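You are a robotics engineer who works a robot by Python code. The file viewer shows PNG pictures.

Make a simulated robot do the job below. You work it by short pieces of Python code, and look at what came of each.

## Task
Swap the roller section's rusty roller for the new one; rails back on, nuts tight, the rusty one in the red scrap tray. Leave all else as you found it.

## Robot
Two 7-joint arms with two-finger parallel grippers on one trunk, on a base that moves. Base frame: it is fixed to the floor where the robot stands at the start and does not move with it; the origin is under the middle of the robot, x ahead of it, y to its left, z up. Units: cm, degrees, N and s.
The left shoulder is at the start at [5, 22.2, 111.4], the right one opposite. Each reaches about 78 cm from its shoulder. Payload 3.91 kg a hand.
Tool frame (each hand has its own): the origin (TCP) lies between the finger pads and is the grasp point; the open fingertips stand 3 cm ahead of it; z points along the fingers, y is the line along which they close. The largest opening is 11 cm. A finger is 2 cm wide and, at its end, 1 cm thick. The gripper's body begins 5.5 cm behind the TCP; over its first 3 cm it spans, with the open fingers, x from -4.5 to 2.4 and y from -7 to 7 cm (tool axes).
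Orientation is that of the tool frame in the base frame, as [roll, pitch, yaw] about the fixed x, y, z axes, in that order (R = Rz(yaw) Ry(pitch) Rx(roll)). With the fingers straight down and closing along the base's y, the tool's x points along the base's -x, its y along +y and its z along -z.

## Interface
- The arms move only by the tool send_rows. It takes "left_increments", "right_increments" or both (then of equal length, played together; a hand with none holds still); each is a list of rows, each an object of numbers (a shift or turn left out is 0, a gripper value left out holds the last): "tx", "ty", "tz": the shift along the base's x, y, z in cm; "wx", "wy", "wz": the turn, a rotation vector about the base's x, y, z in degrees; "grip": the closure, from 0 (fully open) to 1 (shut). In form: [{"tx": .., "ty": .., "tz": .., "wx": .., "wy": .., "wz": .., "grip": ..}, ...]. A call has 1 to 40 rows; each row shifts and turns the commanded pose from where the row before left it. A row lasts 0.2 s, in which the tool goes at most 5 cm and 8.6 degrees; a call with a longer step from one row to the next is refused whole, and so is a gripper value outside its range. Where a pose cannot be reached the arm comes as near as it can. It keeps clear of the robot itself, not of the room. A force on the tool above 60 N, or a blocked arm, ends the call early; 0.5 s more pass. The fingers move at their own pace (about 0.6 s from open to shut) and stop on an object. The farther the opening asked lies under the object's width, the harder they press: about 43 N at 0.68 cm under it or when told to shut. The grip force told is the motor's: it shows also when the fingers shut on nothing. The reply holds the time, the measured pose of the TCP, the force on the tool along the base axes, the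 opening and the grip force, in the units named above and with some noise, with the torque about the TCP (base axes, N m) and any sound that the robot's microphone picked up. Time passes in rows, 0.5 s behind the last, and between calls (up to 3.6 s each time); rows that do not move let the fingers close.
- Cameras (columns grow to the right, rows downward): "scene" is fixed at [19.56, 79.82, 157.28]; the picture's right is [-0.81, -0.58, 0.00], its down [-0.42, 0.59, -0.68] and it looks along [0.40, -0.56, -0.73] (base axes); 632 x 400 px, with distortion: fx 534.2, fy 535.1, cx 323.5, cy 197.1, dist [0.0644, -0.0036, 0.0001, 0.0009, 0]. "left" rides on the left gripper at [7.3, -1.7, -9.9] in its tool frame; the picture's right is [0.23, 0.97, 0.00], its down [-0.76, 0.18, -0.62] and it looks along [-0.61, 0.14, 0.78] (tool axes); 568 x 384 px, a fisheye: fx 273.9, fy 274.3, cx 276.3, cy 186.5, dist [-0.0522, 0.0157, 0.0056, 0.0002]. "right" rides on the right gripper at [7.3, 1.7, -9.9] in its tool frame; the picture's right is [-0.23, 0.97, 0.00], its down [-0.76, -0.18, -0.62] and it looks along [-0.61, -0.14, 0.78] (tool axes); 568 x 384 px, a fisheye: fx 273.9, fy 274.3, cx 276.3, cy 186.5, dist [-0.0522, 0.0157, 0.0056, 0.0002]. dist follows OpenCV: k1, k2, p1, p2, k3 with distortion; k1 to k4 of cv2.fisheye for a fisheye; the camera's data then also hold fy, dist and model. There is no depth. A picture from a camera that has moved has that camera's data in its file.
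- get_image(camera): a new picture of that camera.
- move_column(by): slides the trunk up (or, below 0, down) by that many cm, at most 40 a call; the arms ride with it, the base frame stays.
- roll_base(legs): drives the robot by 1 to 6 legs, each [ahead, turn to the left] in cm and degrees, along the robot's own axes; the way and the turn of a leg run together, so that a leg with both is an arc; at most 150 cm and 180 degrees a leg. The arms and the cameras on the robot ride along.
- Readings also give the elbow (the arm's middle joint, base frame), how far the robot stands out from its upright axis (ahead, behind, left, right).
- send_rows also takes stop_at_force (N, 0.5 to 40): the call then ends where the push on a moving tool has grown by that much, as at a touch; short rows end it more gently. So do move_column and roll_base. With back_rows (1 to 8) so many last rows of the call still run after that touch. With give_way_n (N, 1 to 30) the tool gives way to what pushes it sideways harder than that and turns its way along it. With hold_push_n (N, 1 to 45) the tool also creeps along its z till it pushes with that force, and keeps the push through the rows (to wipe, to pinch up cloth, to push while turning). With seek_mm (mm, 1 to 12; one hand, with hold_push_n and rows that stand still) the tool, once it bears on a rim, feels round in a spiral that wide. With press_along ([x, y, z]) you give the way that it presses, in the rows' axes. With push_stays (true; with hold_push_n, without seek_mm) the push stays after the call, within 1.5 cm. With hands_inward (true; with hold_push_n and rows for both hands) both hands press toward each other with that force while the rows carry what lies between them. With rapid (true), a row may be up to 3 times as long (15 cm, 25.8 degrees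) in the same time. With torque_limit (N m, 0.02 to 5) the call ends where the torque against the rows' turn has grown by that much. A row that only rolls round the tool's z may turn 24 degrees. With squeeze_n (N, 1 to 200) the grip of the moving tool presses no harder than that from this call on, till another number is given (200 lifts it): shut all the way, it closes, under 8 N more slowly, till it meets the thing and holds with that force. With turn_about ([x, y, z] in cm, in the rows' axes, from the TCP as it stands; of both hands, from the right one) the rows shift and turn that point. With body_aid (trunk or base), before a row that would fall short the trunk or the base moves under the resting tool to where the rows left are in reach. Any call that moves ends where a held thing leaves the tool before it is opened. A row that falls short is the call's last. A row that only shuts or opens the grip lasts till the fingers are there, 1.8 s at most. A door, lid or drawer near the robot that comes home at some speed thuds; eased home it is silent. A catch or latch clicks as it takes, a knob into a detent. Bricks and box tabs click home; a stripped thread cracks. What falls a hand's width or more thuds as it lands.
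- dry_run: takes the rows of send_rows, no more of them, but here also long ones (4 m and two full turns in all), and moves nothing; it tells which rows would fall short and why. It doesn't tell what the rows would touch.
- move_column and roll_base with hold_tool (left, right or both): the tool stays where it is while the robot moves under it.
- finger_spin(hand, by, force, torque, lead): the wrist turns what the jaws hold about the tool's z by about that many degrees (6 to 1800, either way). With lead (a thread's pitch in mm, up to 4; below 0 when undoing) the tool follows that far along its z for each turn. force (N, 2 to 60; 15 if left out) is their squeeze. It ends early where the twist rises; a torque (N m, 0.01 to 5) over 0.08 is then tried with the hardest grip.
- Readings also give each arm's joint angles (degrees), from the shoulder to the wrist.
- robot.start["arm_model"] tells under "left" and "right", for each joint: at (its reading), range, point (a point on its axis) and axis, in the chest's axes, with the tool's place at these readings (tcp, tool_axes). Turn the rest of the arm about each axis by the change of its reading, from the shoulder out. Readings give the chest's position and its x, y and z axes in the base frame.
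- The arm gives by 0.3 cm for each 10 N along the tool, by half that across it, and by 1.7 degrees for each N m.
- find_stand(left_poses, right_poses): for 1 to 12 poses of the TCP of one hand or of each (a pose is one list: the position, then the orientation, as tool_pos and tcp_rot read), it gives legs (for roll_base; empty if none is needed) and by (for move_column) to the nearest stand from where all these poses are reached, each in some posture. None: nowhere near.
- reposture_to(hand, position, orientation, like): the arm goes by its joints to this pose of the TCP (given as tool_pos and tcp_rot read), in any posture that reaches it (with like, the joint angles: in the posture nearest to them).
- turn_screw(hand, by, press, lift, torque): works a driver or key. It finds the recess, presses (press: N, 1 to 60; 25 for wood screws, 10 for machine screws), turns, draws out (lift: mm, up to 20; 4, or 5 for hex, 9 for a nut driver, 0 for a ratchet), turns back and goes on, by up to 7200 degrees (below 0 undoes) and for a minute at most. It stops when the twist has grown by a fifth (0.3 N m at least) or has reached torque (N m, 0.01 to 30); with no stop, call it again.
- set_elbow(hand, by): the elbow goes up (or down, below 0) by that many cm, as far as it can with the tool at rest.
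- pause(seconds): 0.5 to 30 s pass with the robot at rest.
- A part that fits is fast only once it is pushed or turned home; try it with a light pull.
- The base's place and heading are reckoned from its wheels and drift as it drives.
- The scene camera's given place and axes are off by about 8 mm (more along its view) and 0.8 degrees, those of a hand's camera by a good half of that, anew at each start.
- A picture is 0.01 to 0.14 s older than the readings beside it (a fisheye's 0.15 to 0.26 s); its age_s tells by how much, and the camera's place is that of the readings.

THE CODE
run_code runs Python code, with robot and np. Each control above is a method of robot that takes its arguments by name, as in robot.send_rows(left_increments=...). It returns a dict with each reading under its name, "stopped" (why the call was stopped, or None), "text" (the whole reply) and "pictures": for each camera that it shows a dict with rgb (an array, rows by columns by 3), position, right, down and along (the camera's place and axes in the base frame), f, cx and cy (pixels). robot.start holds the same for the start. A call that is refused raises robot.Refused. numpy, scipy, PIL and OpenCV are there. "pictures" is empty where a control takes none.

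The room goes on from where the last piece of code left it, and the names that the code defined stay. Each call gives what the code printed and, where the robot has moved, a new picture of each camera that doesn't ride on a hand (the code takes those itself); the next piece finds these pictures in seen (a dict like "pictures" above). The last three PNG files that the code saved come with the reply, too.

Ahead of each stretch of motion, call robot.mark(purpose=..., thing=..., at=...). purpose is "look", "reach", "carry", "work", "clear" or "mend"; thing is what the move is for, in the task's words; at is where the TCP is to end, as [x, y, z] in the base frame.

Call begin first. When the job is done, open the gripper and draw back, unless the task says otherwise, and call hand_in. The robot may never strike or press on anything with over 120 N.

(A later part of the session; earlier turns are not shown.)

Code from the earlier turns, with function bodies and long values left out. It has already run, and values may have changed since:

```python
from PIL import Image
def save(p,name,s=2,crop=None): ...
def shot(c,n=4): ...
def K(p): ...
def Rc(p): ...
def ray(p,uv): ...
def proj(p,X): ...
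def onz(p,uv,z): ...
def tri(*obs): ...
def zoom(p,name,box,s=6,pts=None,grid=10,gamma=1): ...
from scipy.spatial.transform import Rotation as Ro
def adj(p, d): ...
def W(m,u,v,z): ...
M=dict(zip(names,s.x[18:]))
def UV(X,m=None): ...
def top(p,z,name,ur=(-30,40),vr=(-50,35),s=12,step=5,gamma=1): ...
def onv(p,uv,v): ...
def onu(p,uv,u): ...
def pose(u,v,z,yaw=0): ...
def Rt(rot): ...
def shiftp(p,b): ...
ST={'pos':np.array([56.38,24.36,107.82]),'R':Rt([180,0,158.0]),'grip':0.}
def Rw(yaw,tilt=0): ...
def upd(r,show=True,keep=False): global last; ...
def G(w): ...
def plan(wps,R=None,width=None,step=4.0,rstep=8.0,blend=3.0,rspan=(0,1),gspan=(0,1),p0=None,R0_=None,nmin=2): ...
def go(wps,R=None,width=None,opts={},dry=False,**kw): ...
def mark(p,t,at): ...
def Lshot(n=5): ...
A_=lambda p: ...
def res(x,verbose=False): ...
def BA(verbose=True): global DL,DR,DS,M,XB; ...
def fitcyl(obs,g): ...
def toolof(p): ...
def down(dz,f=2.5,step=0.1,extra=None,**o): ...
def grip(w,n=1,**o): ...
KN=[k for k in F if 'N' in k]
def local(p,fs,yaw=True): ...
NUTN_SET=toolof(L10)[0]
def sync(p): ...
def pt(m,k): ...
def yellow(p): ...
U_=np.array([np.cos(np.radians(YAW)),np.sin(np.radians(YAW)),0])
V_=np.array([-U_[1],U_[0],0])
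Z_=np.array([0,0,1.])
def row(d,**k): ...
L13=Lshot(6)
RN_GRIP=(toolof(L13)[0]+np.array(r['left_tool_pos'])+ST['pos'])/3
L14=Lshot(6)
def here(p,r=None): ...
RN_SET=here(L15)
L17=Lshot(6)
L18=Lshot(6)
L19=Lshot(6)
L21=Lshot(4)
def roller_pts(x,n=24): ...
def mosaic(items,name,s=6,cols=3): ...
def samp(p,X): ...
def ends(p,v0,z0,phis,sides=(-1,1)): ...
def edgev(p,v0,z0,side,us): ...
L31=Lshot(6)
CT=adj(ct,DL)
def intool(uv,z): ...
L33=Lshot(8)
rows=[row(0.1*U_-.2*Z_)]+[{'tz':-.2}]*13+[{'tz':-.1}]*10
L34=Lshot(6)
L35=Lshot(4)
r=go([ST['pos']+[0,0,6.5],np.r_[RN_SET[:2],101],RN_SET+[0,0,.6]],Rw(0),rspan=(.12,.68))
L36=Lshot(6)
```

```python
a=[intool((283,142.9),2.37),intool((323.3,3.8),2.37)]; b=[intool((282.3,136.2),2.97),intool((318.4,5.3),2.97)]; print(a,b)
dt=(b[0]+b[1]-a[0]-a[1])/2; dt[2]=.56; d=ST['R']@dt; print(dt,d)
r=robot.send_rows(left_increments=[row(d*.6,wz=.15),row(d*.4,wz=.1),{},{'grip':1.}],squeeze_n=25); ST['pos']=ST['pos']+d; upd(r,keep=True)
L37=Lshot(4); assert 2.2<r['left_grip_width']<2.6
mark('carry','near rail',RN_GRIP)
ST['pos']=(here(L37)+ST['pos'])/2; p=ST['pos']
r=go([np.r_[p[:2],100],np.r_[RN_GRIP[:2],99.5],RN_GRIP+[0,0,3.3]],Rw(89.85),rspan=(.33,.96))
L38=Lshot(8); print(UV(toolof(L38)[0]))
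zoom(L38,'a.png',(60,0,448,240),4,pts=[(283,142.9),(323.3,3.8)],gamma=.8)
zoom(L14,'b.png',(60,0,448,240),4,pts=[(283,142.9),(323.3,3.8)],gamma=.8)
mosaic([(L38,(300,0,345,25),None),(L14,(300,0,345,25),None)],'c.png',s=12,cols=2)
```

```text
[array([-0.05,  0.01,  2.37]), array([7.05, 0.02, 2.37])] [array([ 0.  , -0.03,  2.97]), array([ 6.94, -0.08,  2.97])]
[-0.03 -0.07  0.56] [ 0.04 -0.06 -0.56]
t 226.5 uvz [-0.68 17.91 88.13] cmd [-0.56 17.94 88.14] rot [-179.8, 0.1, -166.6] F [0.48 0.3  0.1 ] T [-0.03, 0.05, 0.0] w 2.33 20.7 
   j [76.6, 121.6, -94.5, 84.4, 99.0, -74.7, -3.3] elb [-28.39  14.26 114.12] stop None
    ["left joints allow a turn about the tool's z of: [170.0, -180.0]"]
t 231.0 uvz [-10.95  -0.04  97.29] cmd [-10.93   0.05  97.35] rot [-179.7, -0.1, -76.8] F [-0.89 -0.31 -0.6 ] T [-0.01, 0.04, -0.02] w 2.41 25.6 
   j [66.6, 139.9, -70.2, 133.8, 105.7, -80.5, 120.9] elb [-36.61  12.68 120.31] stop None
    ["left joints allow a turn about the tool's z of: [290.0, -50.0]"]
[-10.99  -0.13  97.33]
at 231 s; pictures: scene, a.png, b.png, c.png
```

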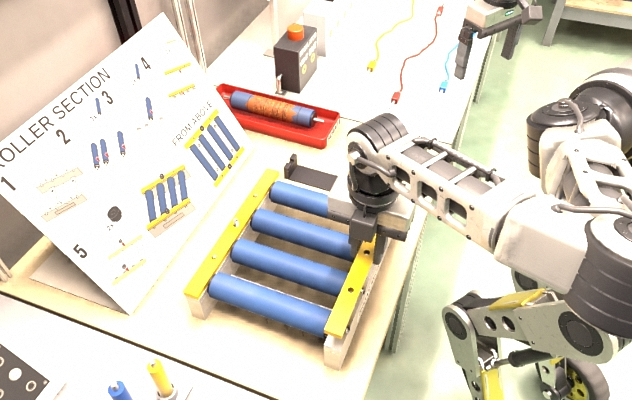

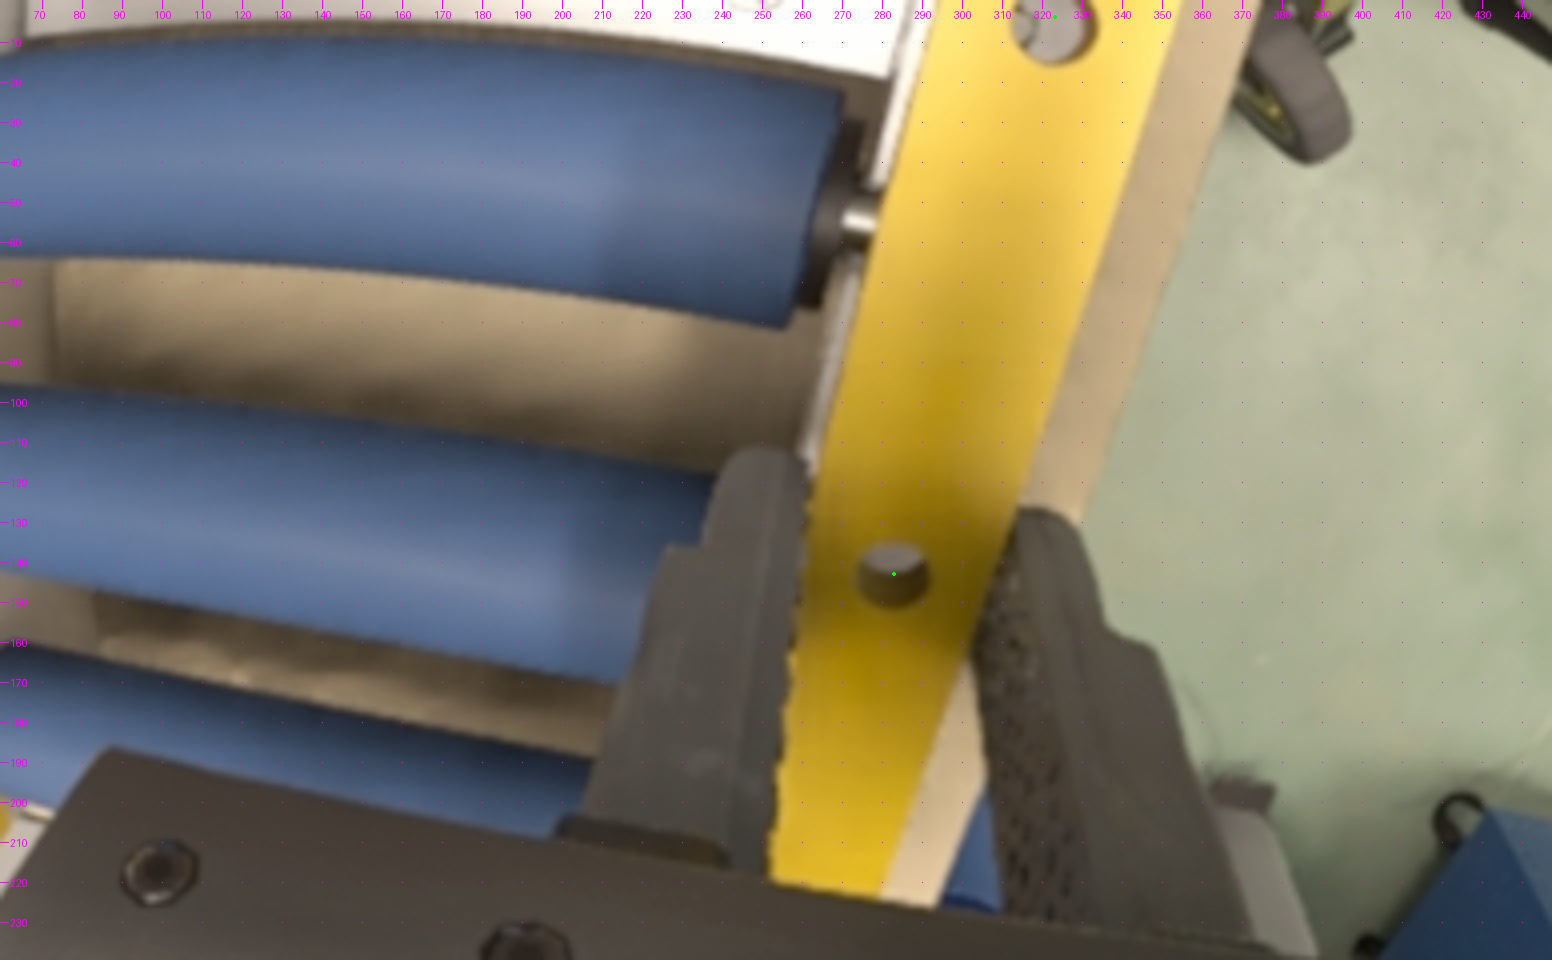

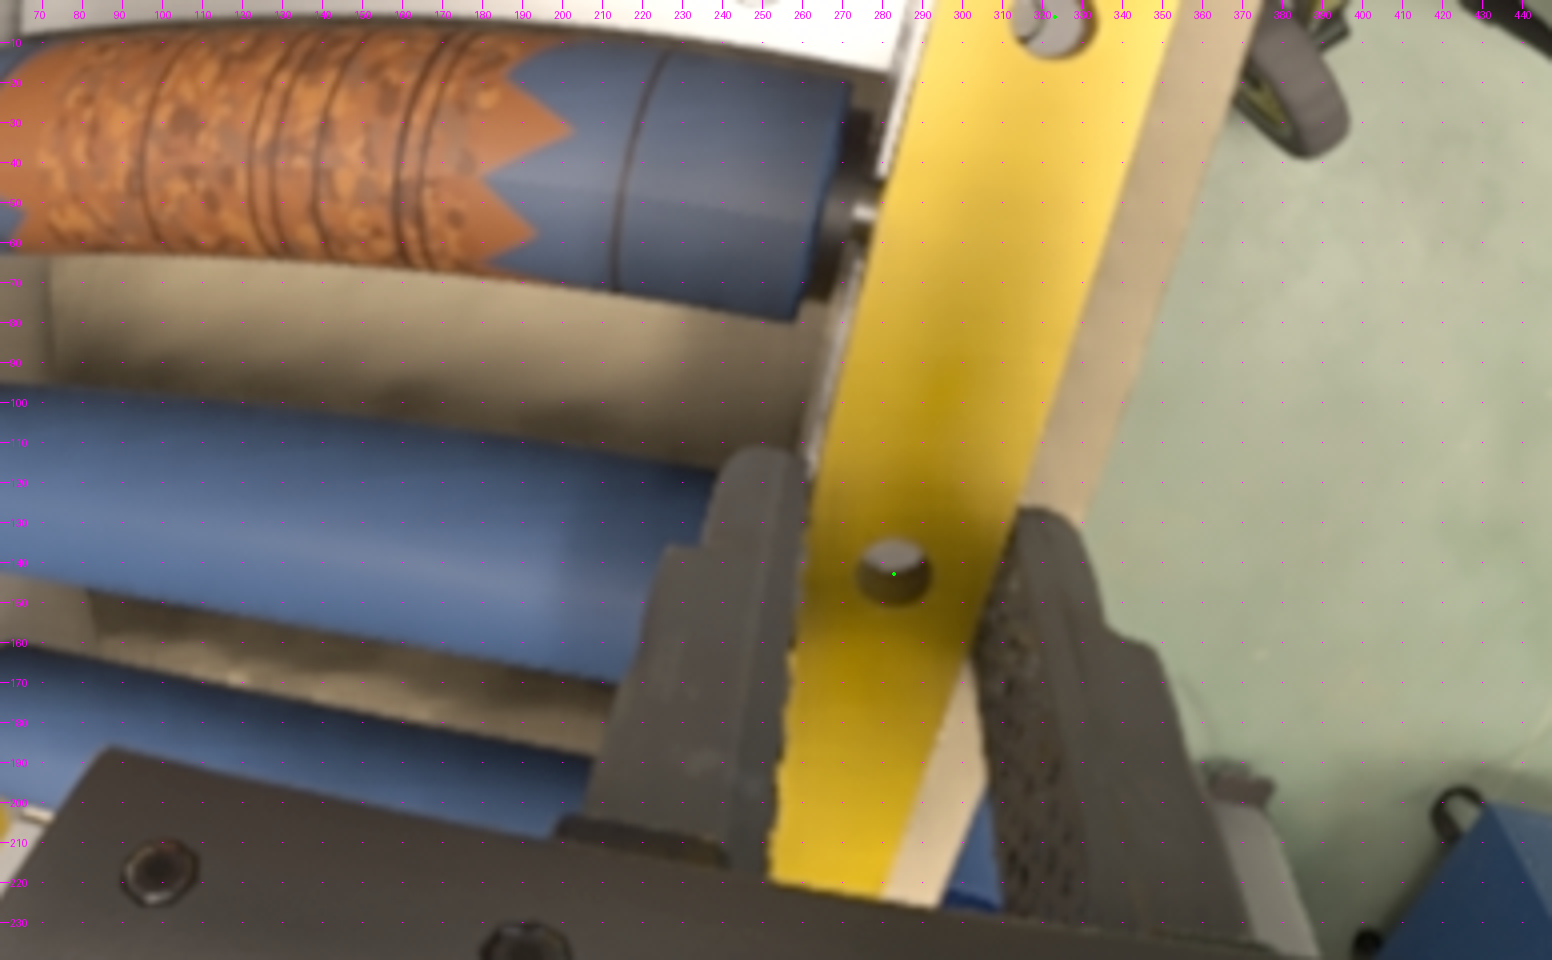

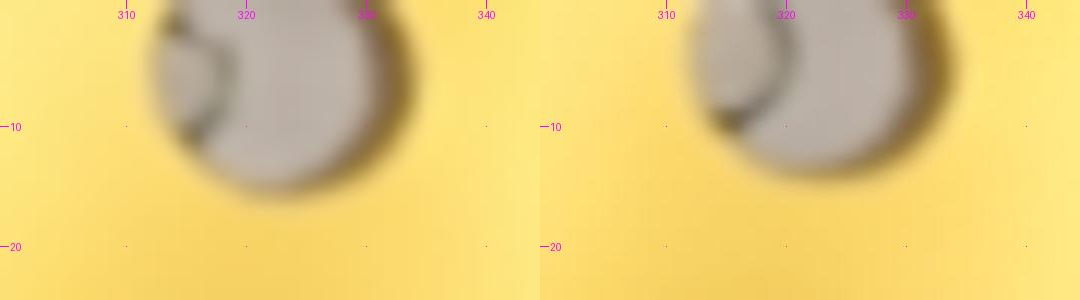

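```python
rows=[row(0.02*U_+0.04*V_-.2*Z_)]+[{'tz':-.2}]*13+[{'tz':-.1}]*10
r=robot.send_rows(left_increments=rows,stop_at_force=5); upd(r)
L39=Lshot(6); print(UV(toolof(L39)[0]))
zoom(L39,'a.png',(60,0,448,240),4,pts=[(283,143.5),(323,3.8)],gamma=.8)
zoom(shot('scene'),'b.png',(280,170,440,380),5,gamma=1.5)
```

```text
t 235.7 uvz [-10.99   0.01  94.23] cmd [-10.99   0.01  94.23] rot [-179.9, 0.0, -76.8] F [-0.05 -0.19 -2.4 ] T [0.03, 0.0, -0.01] w 2.41 25.9 
   j [66.7, 138.3, -77.4, 134.5, 100.1, -75.6, 122.0] elb [-35.77  13.24 119.82] stop stopped in row 21 (left hand): the force on the tool changed by as much as was asked; the commanded pose now lies on the row's line, as far along as the tool got
    ["left joints allow a turn about the tool's z of: [290.0, -50.0]", "stopped in row 21 (left hand): the force on the tool changed by as much as was asked; the commanded pose now lies on the row's line, as far along as the tool got"]
[-10.98  -0.    94.19]
at 236 s; pictures: scene, a.png, b.png
```

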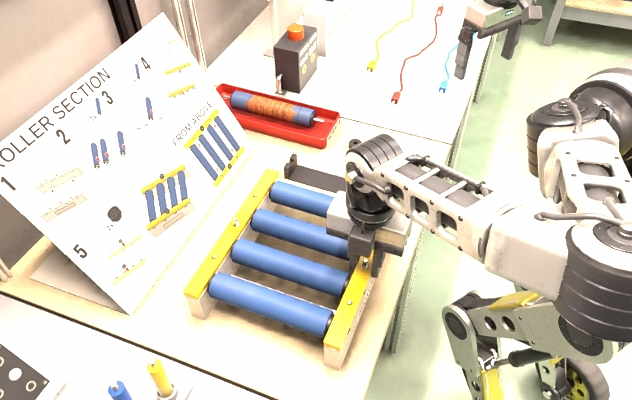

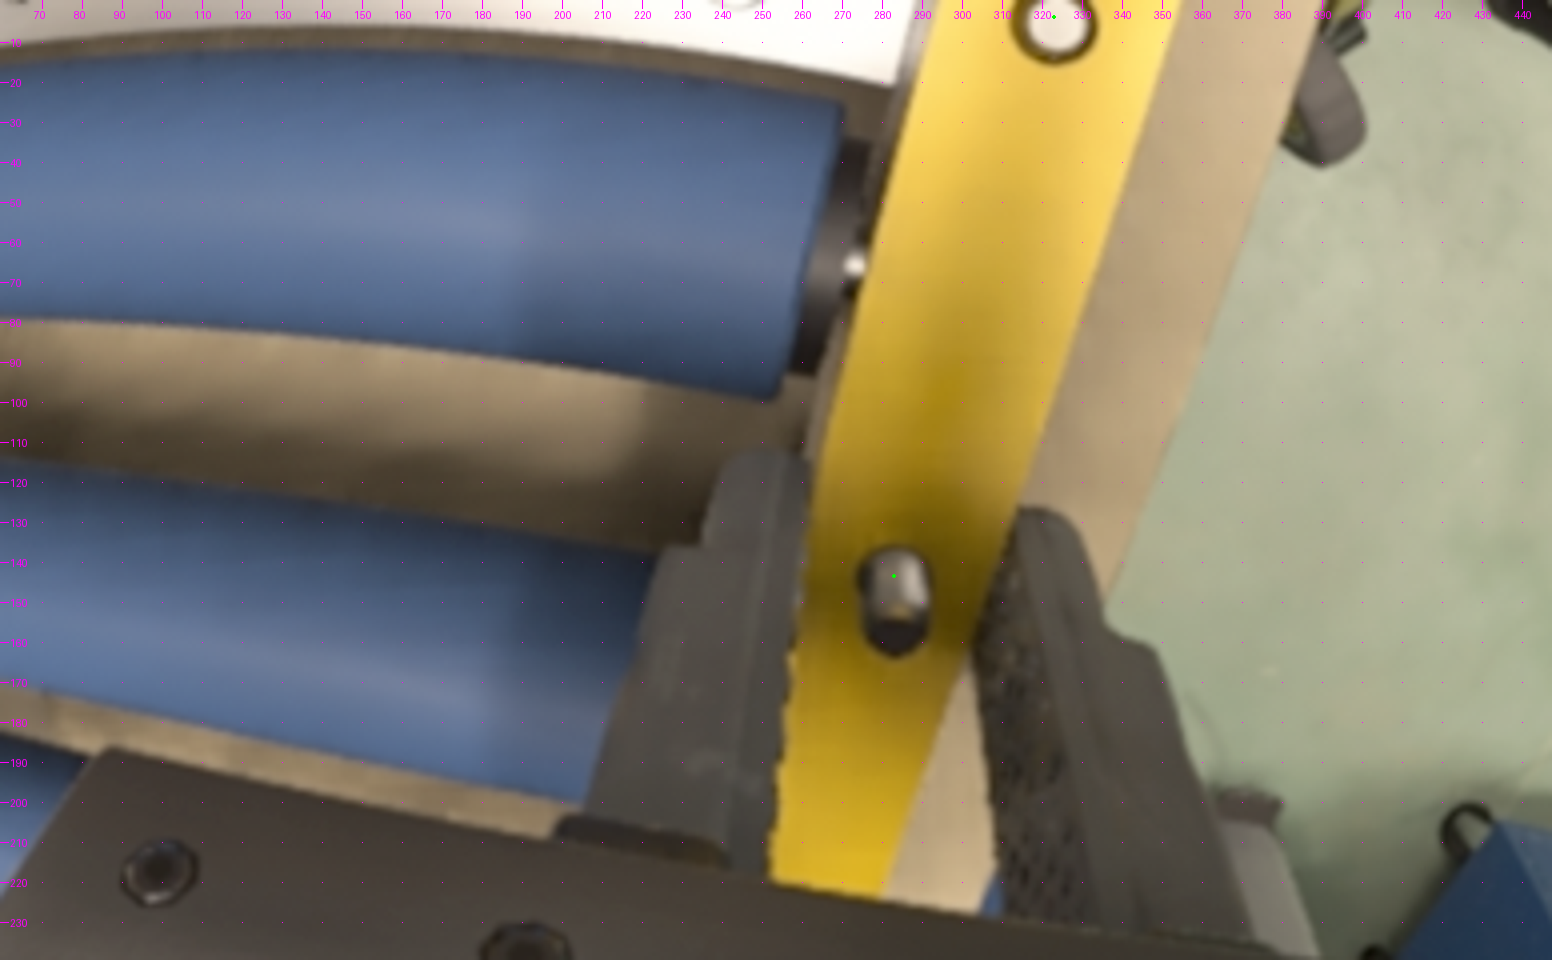

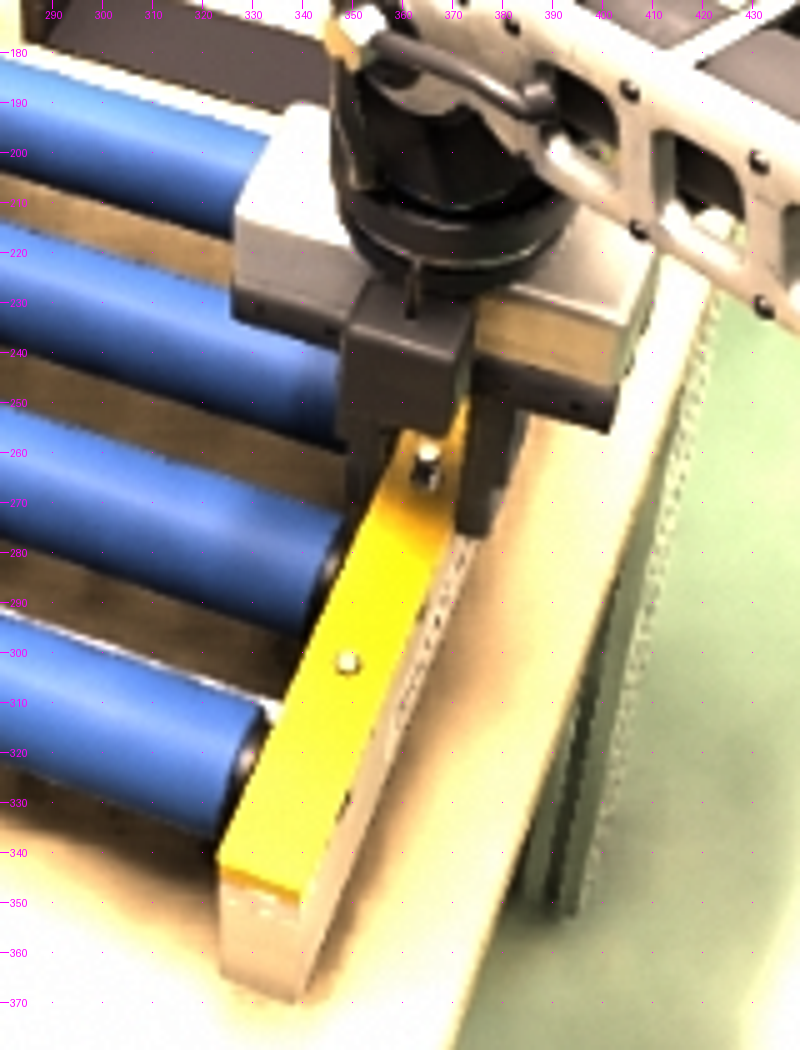

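```python
ST['pos']=here(L39); ST['R']=Rw(90.1)
mark('clear','near rail',ST['pos']+[0,0,6])
grip(3.7)
mark('reach','near nut',NUTN_SET)
r=go([ST['pos']+[0,0,6],np.r_[NUTN_SET[:2],99.5],NUTN_SET+[0,0,1.5]],Rw(0),4.6,rspan=(.1,.85),gspan=(.2,1))
L40=Lshot(6); print(UV(toolof(L40)[0]),UV(NUTN_SET))
zoom(L40,'a.png',(210,75,360,195),8,pts=proj(CT,[[0,0,3.48],[0,0,1.98]]),gamma=.45)
```

```text
t 236.3 uvz [-10.97   0.01  94.24] cmd [-10.98   0.    94.21] rot [-179.8, 0.0, -76.8] F [-0.05  0.22 -0.5 ] T [-0.01, -0.02, -0.04] w 3.67 0.2 
   j [66.7, 138.3, -77.4, 134.5, 100.1, -75.5, 122.0] elb [-35.77  13.24 119.82] stop None
    ["left joints allow a turn about the tool's z of: [290.0, -50.0]"]
t 240.1 uvz [ -4.56 -30.46  89.94] cmd [ -4.56 -30.56  90.07] rot [-179.9, 0.0, -167.2] F [ 0.61 -0.45  0.4 ] T [-0.02, 0.0, 0.0] w 4.58 0.1 
   j [64.9, 63.8, -65.8, 121.9, 81.5, -96.7, 90.2] elb [ -6.31  -1.9  105.35] stop None
    ["left joints allow a turn about the tool's z of: [260.0, -80.0]"]
[ -4.6  -30.61  89.89] [ -4.56 -30.56  88.57]
at 240 s; pictures: scene, a.png
```

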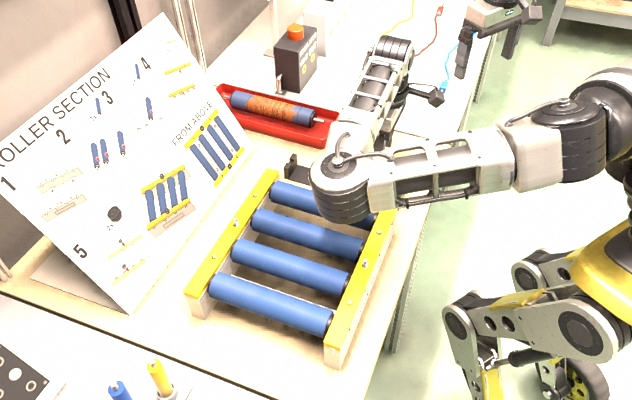

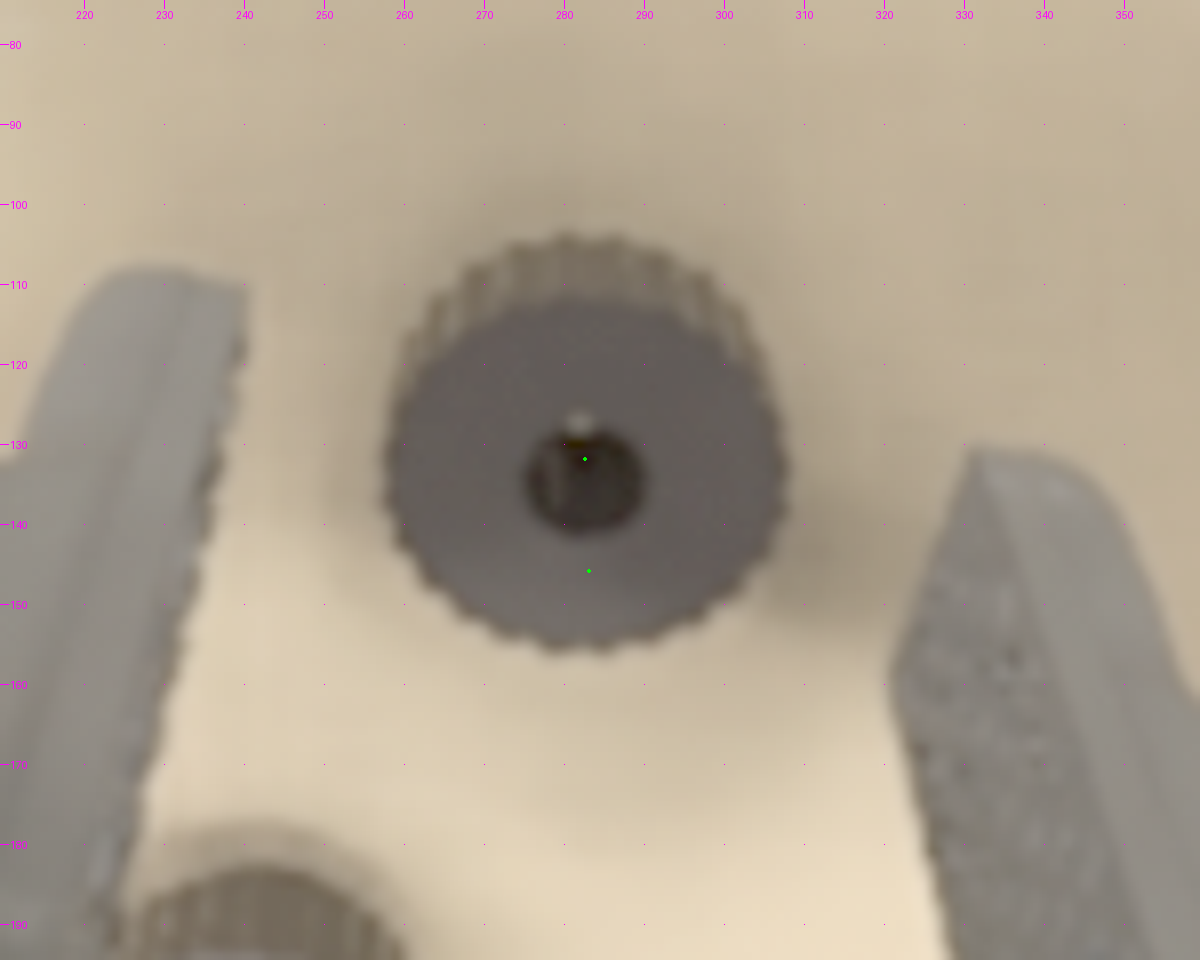

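```python
dt=intool((282.6,134.6),3.3)-[0,0,1.95]; d=ST['R']@dt; print(dt)
r=robot.send_rows(left_increments=[row(d*.4,wz=.15),row(d*.4,wz=.1),row(d*.2),{},{'grip':1.}],squeeze_n=30); ST['pos']=here(L40)+d; upd(r,keep=True)
L41=Lshot(4); assert 2.4<r['left_grip_width']<2.9
mark('carry','near nut',[42.08,36.05,96.2])
ST['pos']=(here(L41)+ST['pos'])/2; p=ST['pos']
r=go([np.r_[p[:2],100.5],[42.08,36.05,100.5],[42.08,36.05,97.6]],Rw(0))
L42=Lshot(8); print(UV(toolof(L42)[0]))
zoom(L42,'a.png',(50,0,530,260),3,pts=proj(A_(L42),[pt(M,k) for k in KN]))
zoom(L42,'b.png',(210,75,360,195),8,pts=proj(CT,[[0,0,1.95]]),gamma=.45)
def feats(p,keys,name,h=14):
    it=[]
    for k in keys:
        u,v=proj(A_(p),pt(M,k))[0]; it.append((p,(int(u)-h,int(v)-h,int(u)+h,int(v)+h),None))
    ims=[]
    for q,box,_ in it:
        zoom(q,'/tmp/t.jpg',box,14,grid=5,gamma=.8); ims.append(Image.open('/tmp/t.jpg').copy())
    w=ims[0].width; o=Image.new('RGB',(w*3,w*((len(ims)+2)//3)))
    for k,i in enumerate(ims): o.paste(i,((k%3)*w,(k//3)*w))
    o.save(name); print({k:b[1][:2] for k,b in zip(keys,it)})
feats(L42,['pinN-','rN-near','rN-far','pinN+','rN+near','rN+far'],'c.png')
```

```text
[-0.07  0.01  1.35]
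t 242.1 uvz [ -4.45 -30.45  88.46] cmd [ -4.51 -30.52  88.57] rot [-179.8, 0.1, -166.6] F [ 0.66 -0.26  0.1 ] T [0.0, 0.01, 0.0] w 2.61 29.2 
   j [63.1, 63.9, -66.6, 121.5, 79.6, -94.9, 90.2] elb [ -6.32  -1.49 105.3 ] stop None
    ["left joints allow a turn about the tool's z of: [260.0, -80.0]"]
t 245.1 uvz [-11.01   0.02  97.46] cmd [-11.02  -0.04  97.6 ] rot [-179.8, 0.1, -166.6] F [ 0.14  0.17 -0.2 ] T [0.04, -0.01, 0.01] w 2.61 28.4 
   j [84.2, 135.7, -75.4, 133.6, 100.5, -94.6, 34.2] elb [-35.88  14.48 113.8 ] stop None
    ["left joints allow a turn about the tool's z of: [200.0, -140.0]"]
[-11.05  -0.1   97.62]
{'pinN-': (159, 80), 'rN-near': (72, 55), 'rN-far': (74, 87), 'pinN+': (370, 127), 'rN+near': (446, 138), 'rN+far': (432, 162)}
at 245 s; pictures: scene, a.png, b.png, c.png
```

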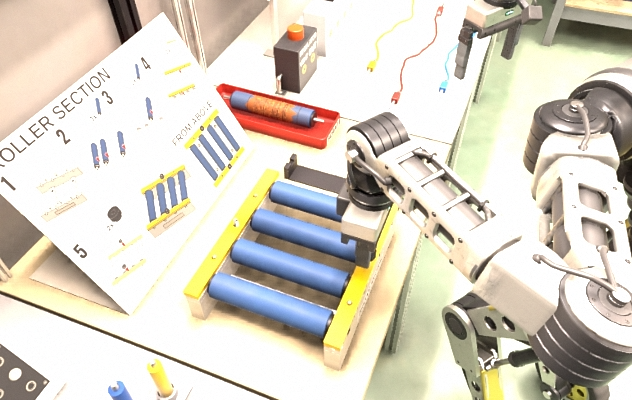

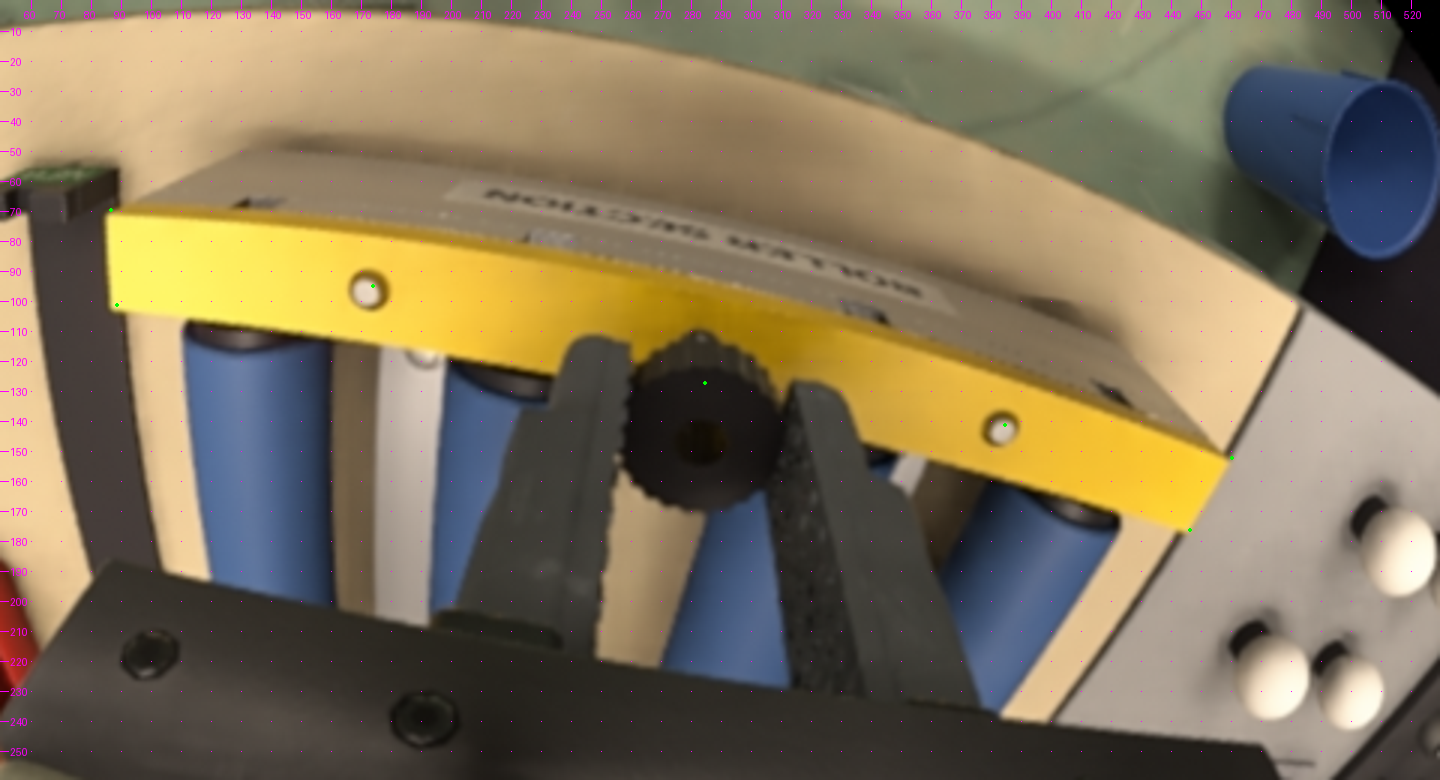

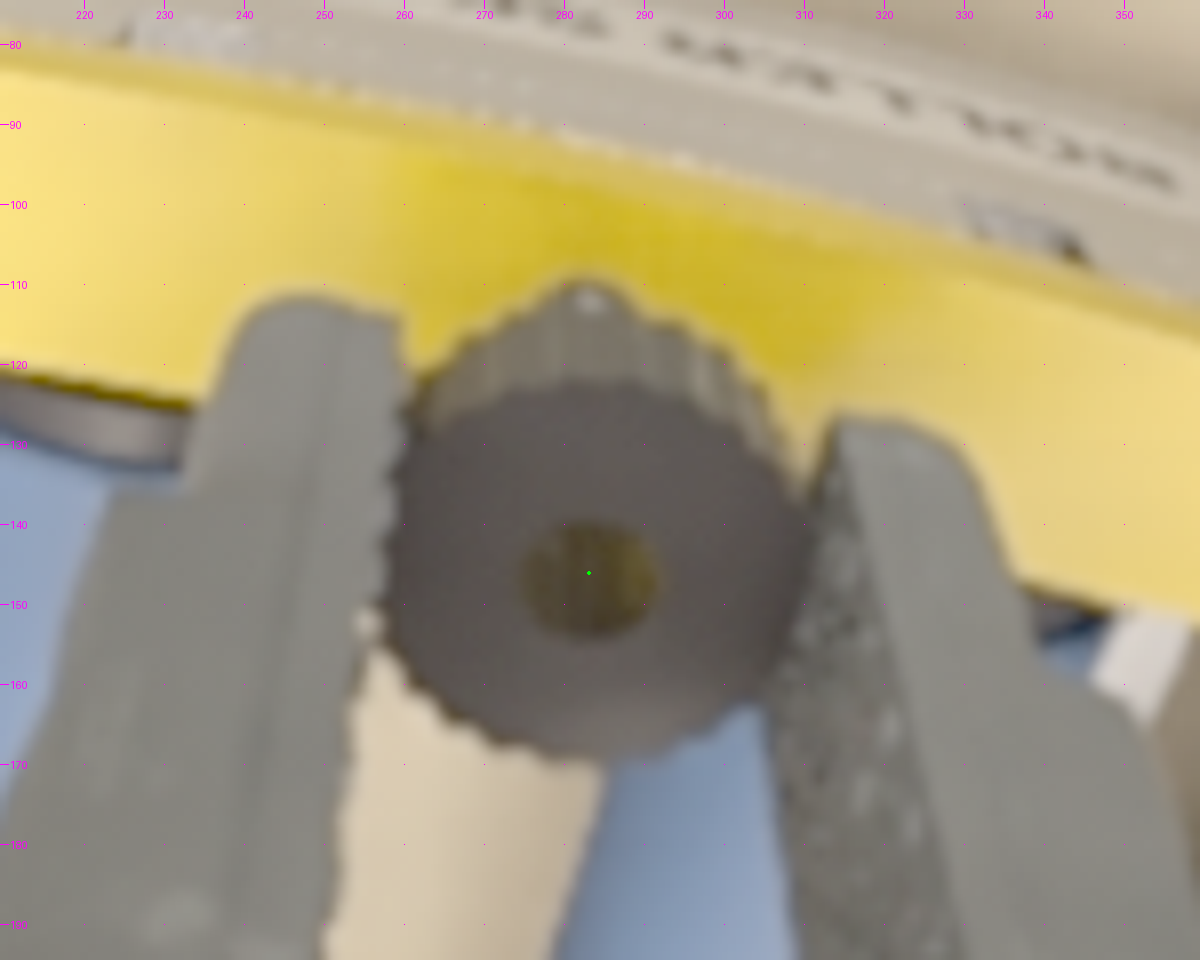

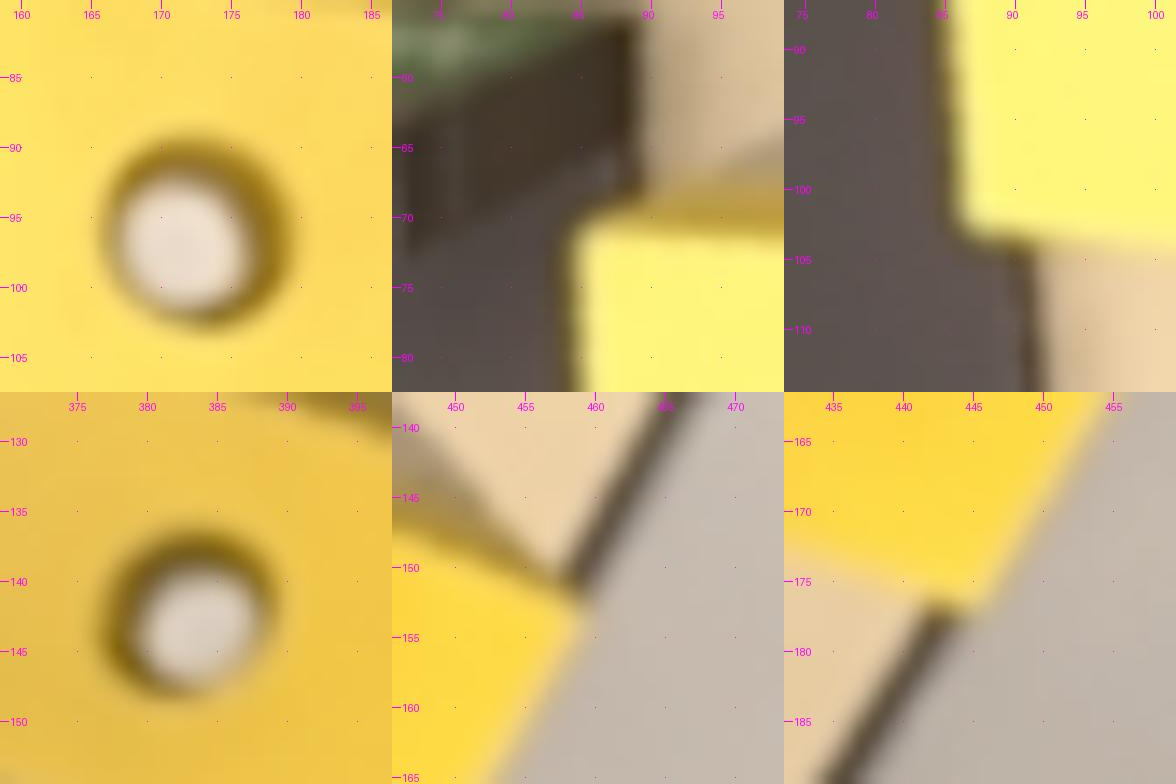

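```python
T=local(L42,{'pinN-':(172.5,96.1),'pinN+':(383,142.4),'rN-near':(84.6,70.8),'rN-far':(86,103.1),'rN+near':(459.3,152.8),'rN+far':(445.2,177.7)})
t,R=toolof(L42); nut=t+R@intool((283.2,147.0),1.9)+R@[0,0,1.7]; st=T(pt(M,'holeN')); d=st-nut; print(UV(st),UV(nut),d)
d[2]=0; d-=0.03*(U_+V_)
rows=[row(d-.15*Z_)]+[{'tz':-.15}]*3+[{'tz':-.1}]*12
r=robot.send_rows(left_increments=rows,stop_at_force=4); upd(r)
L43=Lshot(6); print(UV(toolof(L43)[0]))
zoom(L43,'a.png',(50,0,530,260),3,pts=proj(A_(L43),[pt(M,k) for k in KN]))
zoom(L43,'b.png',(210,75,360,195),8,pts=proj(CT,[[0,0,1.95]]),gamma=.45)
```

```text
local [ 0.1  -0.09  0.09  0.02] res [-0.7  0.1 -0.   0.   0.1  0.2  0.6 -0.4  0.3  0.4  0.  -0.4]
[-10.94  -0.11  91.78] [-11.02  -0.12  94.02] [ 0.08  0.03 -2.24]
t 247.6 uvz [-11.02   0.08  96.79] cmd [-11.02   0.08  96.79] rot [-179.8, 0.1, -166.6] F [ 0.25 -0.26 -0.3 ] T [0.0, 0.0, -0.01] w 2.61 29.0 
   j [84.0, 135.9, -77.1, 133.8, 99.3, -93.1, 34.1] elb [-36.01  14.66 113.72] stop stopped in row 10 (left hand): the force on the tool changed by as much as was asked; the commanded pose now lies on the row's line, as far along as the tool got
    ["left joints allow a turn about the tool's z of: [200.0, -140.0]", "stopped in row 10 (left hand): the force on the tool changed by as much as was asked; the commanded pose now lies on the row's line, as far along as the tool got"]
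[-10.86  -0.07  96.83]
at 248 s; pictures: scene, a.png, b.png
```

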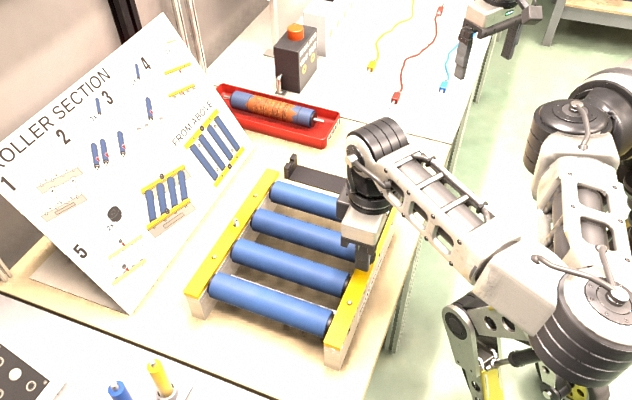

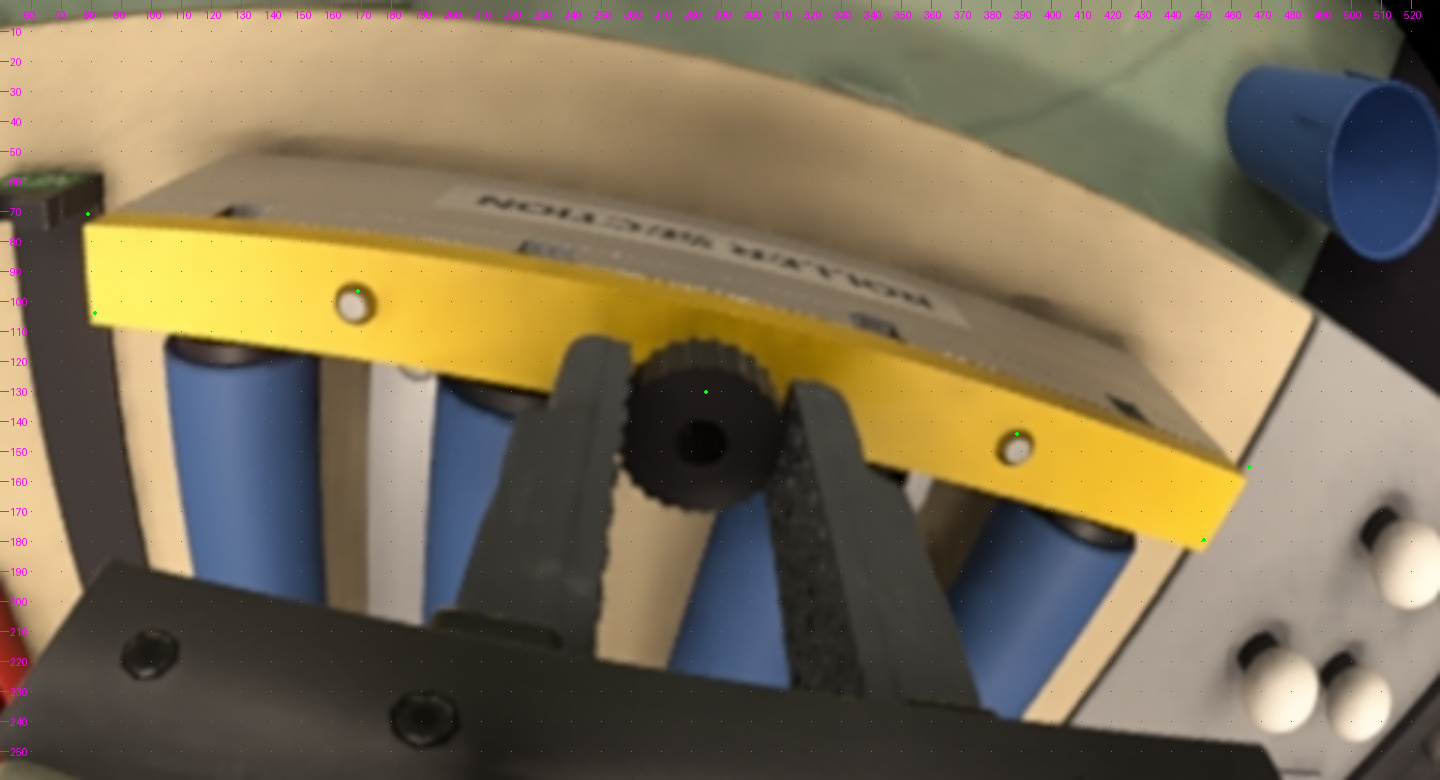

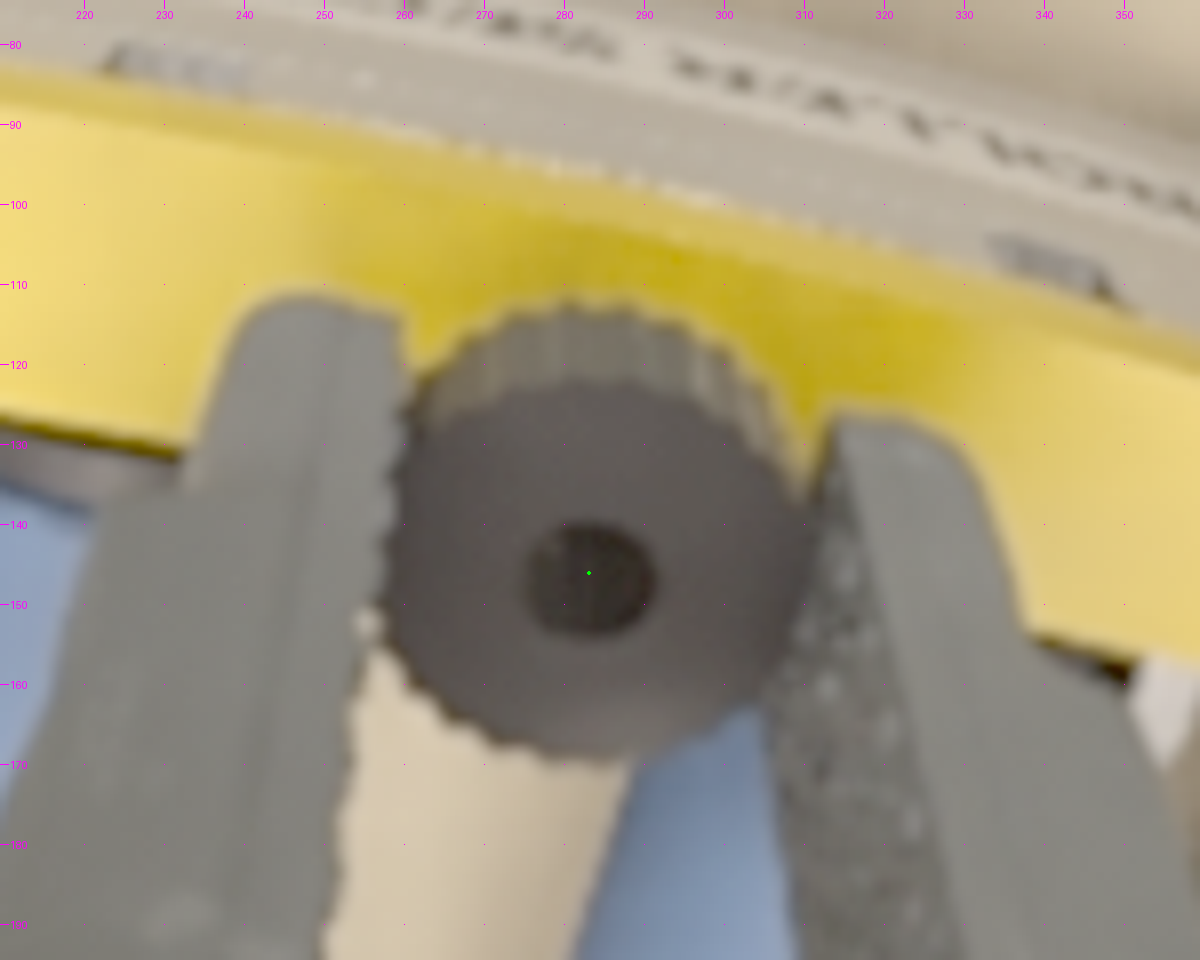

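```python
feats(L43,['pinN-','rN-near','rN-far','pinN+','rN+near','rN+far'],'c.png')
T=local(L43,{'pinN-':(167.8,100.7),'pinN+':(388,148.7),'rN-near':(77.3,74.5),'rN-far':(80,107.3),'rN+near':(464.5,159),'rN+far':(450.3,183)})
t,R=toolof(L43); nut=t+R@intool((283.2,147.0),1.9)+R@[0,0,1.7]; st=T(pt(M,'holeN')); d=st-nut; print(UV(st),UV(nut),UV(st)-UV(nut), Ro.from_matrix(R).as_euler('xyz',degrees=True),Ro.from_matrix(toolof(L42)[1]).as_euler('xyz',degrees=True))
print('stud',[UV(tri((A_(L21),a),(A_(L18),b))[0]) for a,b in(((494,214),(283.5,159)),)], onu(A_(L21),(494,214),11.0),onu(A_(L21),(472,181),11.38),onu(A_(L21),(458,164),11.38))
zoom(shot('scene'),'b.png',(330,220,400,290),10,gamma=1); zoom(L31,'a.png',(430,135,510,215),10)
```

```text
{'pinN-': (154, 82), 'rN-near': (64, 56), 'rN-far': (67, 89), 'pinN+': (374, 130), 'rN+near': (451, 141), 'rN+far': (436, 165)}
local [ 0.22  0.04  0.17 -0.12] res [-0.2  0.  -0.3 -0.2  0.3 -0.   0.1  0.   0.6 -0.2 -0.3  0.3]
[-10.79  -0.01  91.85] [-10.84  -0.08  93.23] [ 0.05  0.07 -1.38] [-179.81    0.11 -166.74] [-179.6     0.09 -166.65]
stud [array([11.02, -0.04, 93.23])] [11.   -0.02 93.22] [11.38 -0.22 91.91] [11.38 -0.2  90.91]
at 248 s; pictures: c.png, b.png, a.png
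```

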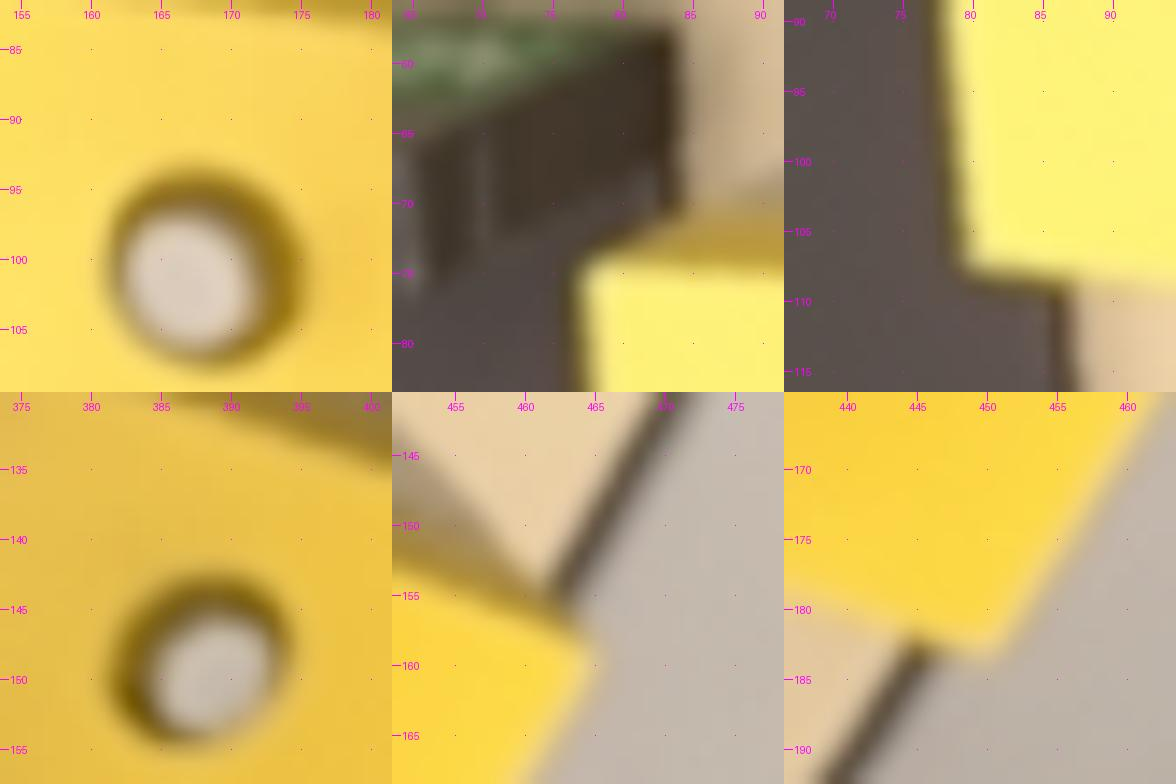

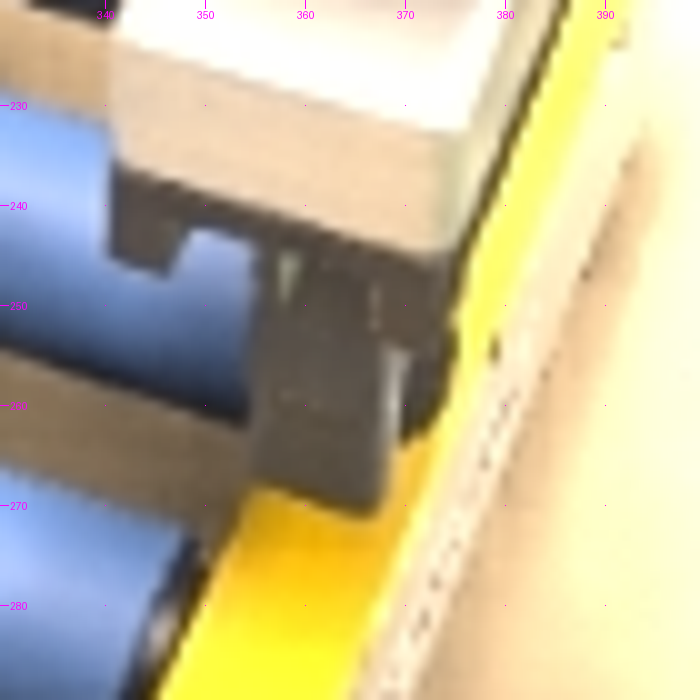

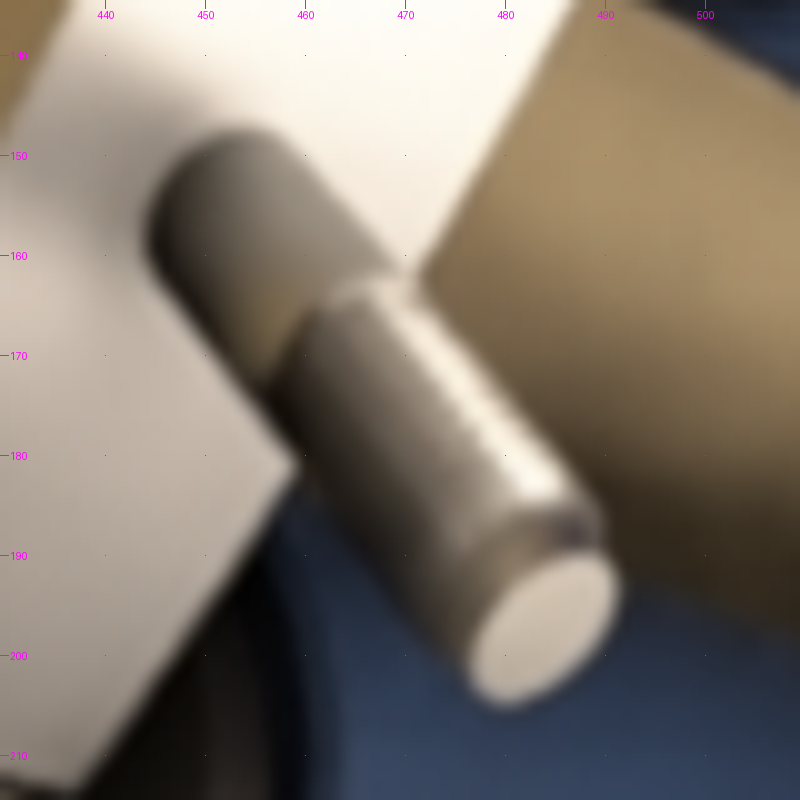

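```python
mark('work','near nut',[42.1,36.1,95.3])
rows=[row(.04*U_+.06*V_),{},{}]+[{'wz':-12.}]*15
r=robot.send_rows(left_increments=rows,hold_push_n=5); upd(r)
L44=Lshot(6); print(UV(toolof(L44)[0]))
zoom(L44,'a.png',(50,0,530,260),3,pts=proj(A_(L44),[pt(M,k) for k in KN]))
zoom(L44,'b.png',(210,75,360,195),8,pts=proj(CT,[[0,0,1.95]]),gamma=.45)
```

```text
t 251.6 uvz [-11.05   0.06  96.09] cmd [-11.05   0.06  96.09] rot [-179.7, 0.0, 13.1] F [-3.8   2.22  2.6 ] T [-0.05, -0.02, 0.04] w 2.61 26.1 
   j [84.6, 135.7, -79.2, 134.1, 97.5, -92.5, -145.8] elb [-35.79  14.38 113.69] stop None
    ["left joints allow a turn about the tool's z of: [20.0, -330.0]"]
[-10.91  -0.01  95.95]
at 252 s; pictures: scene, a.png, b.png
```

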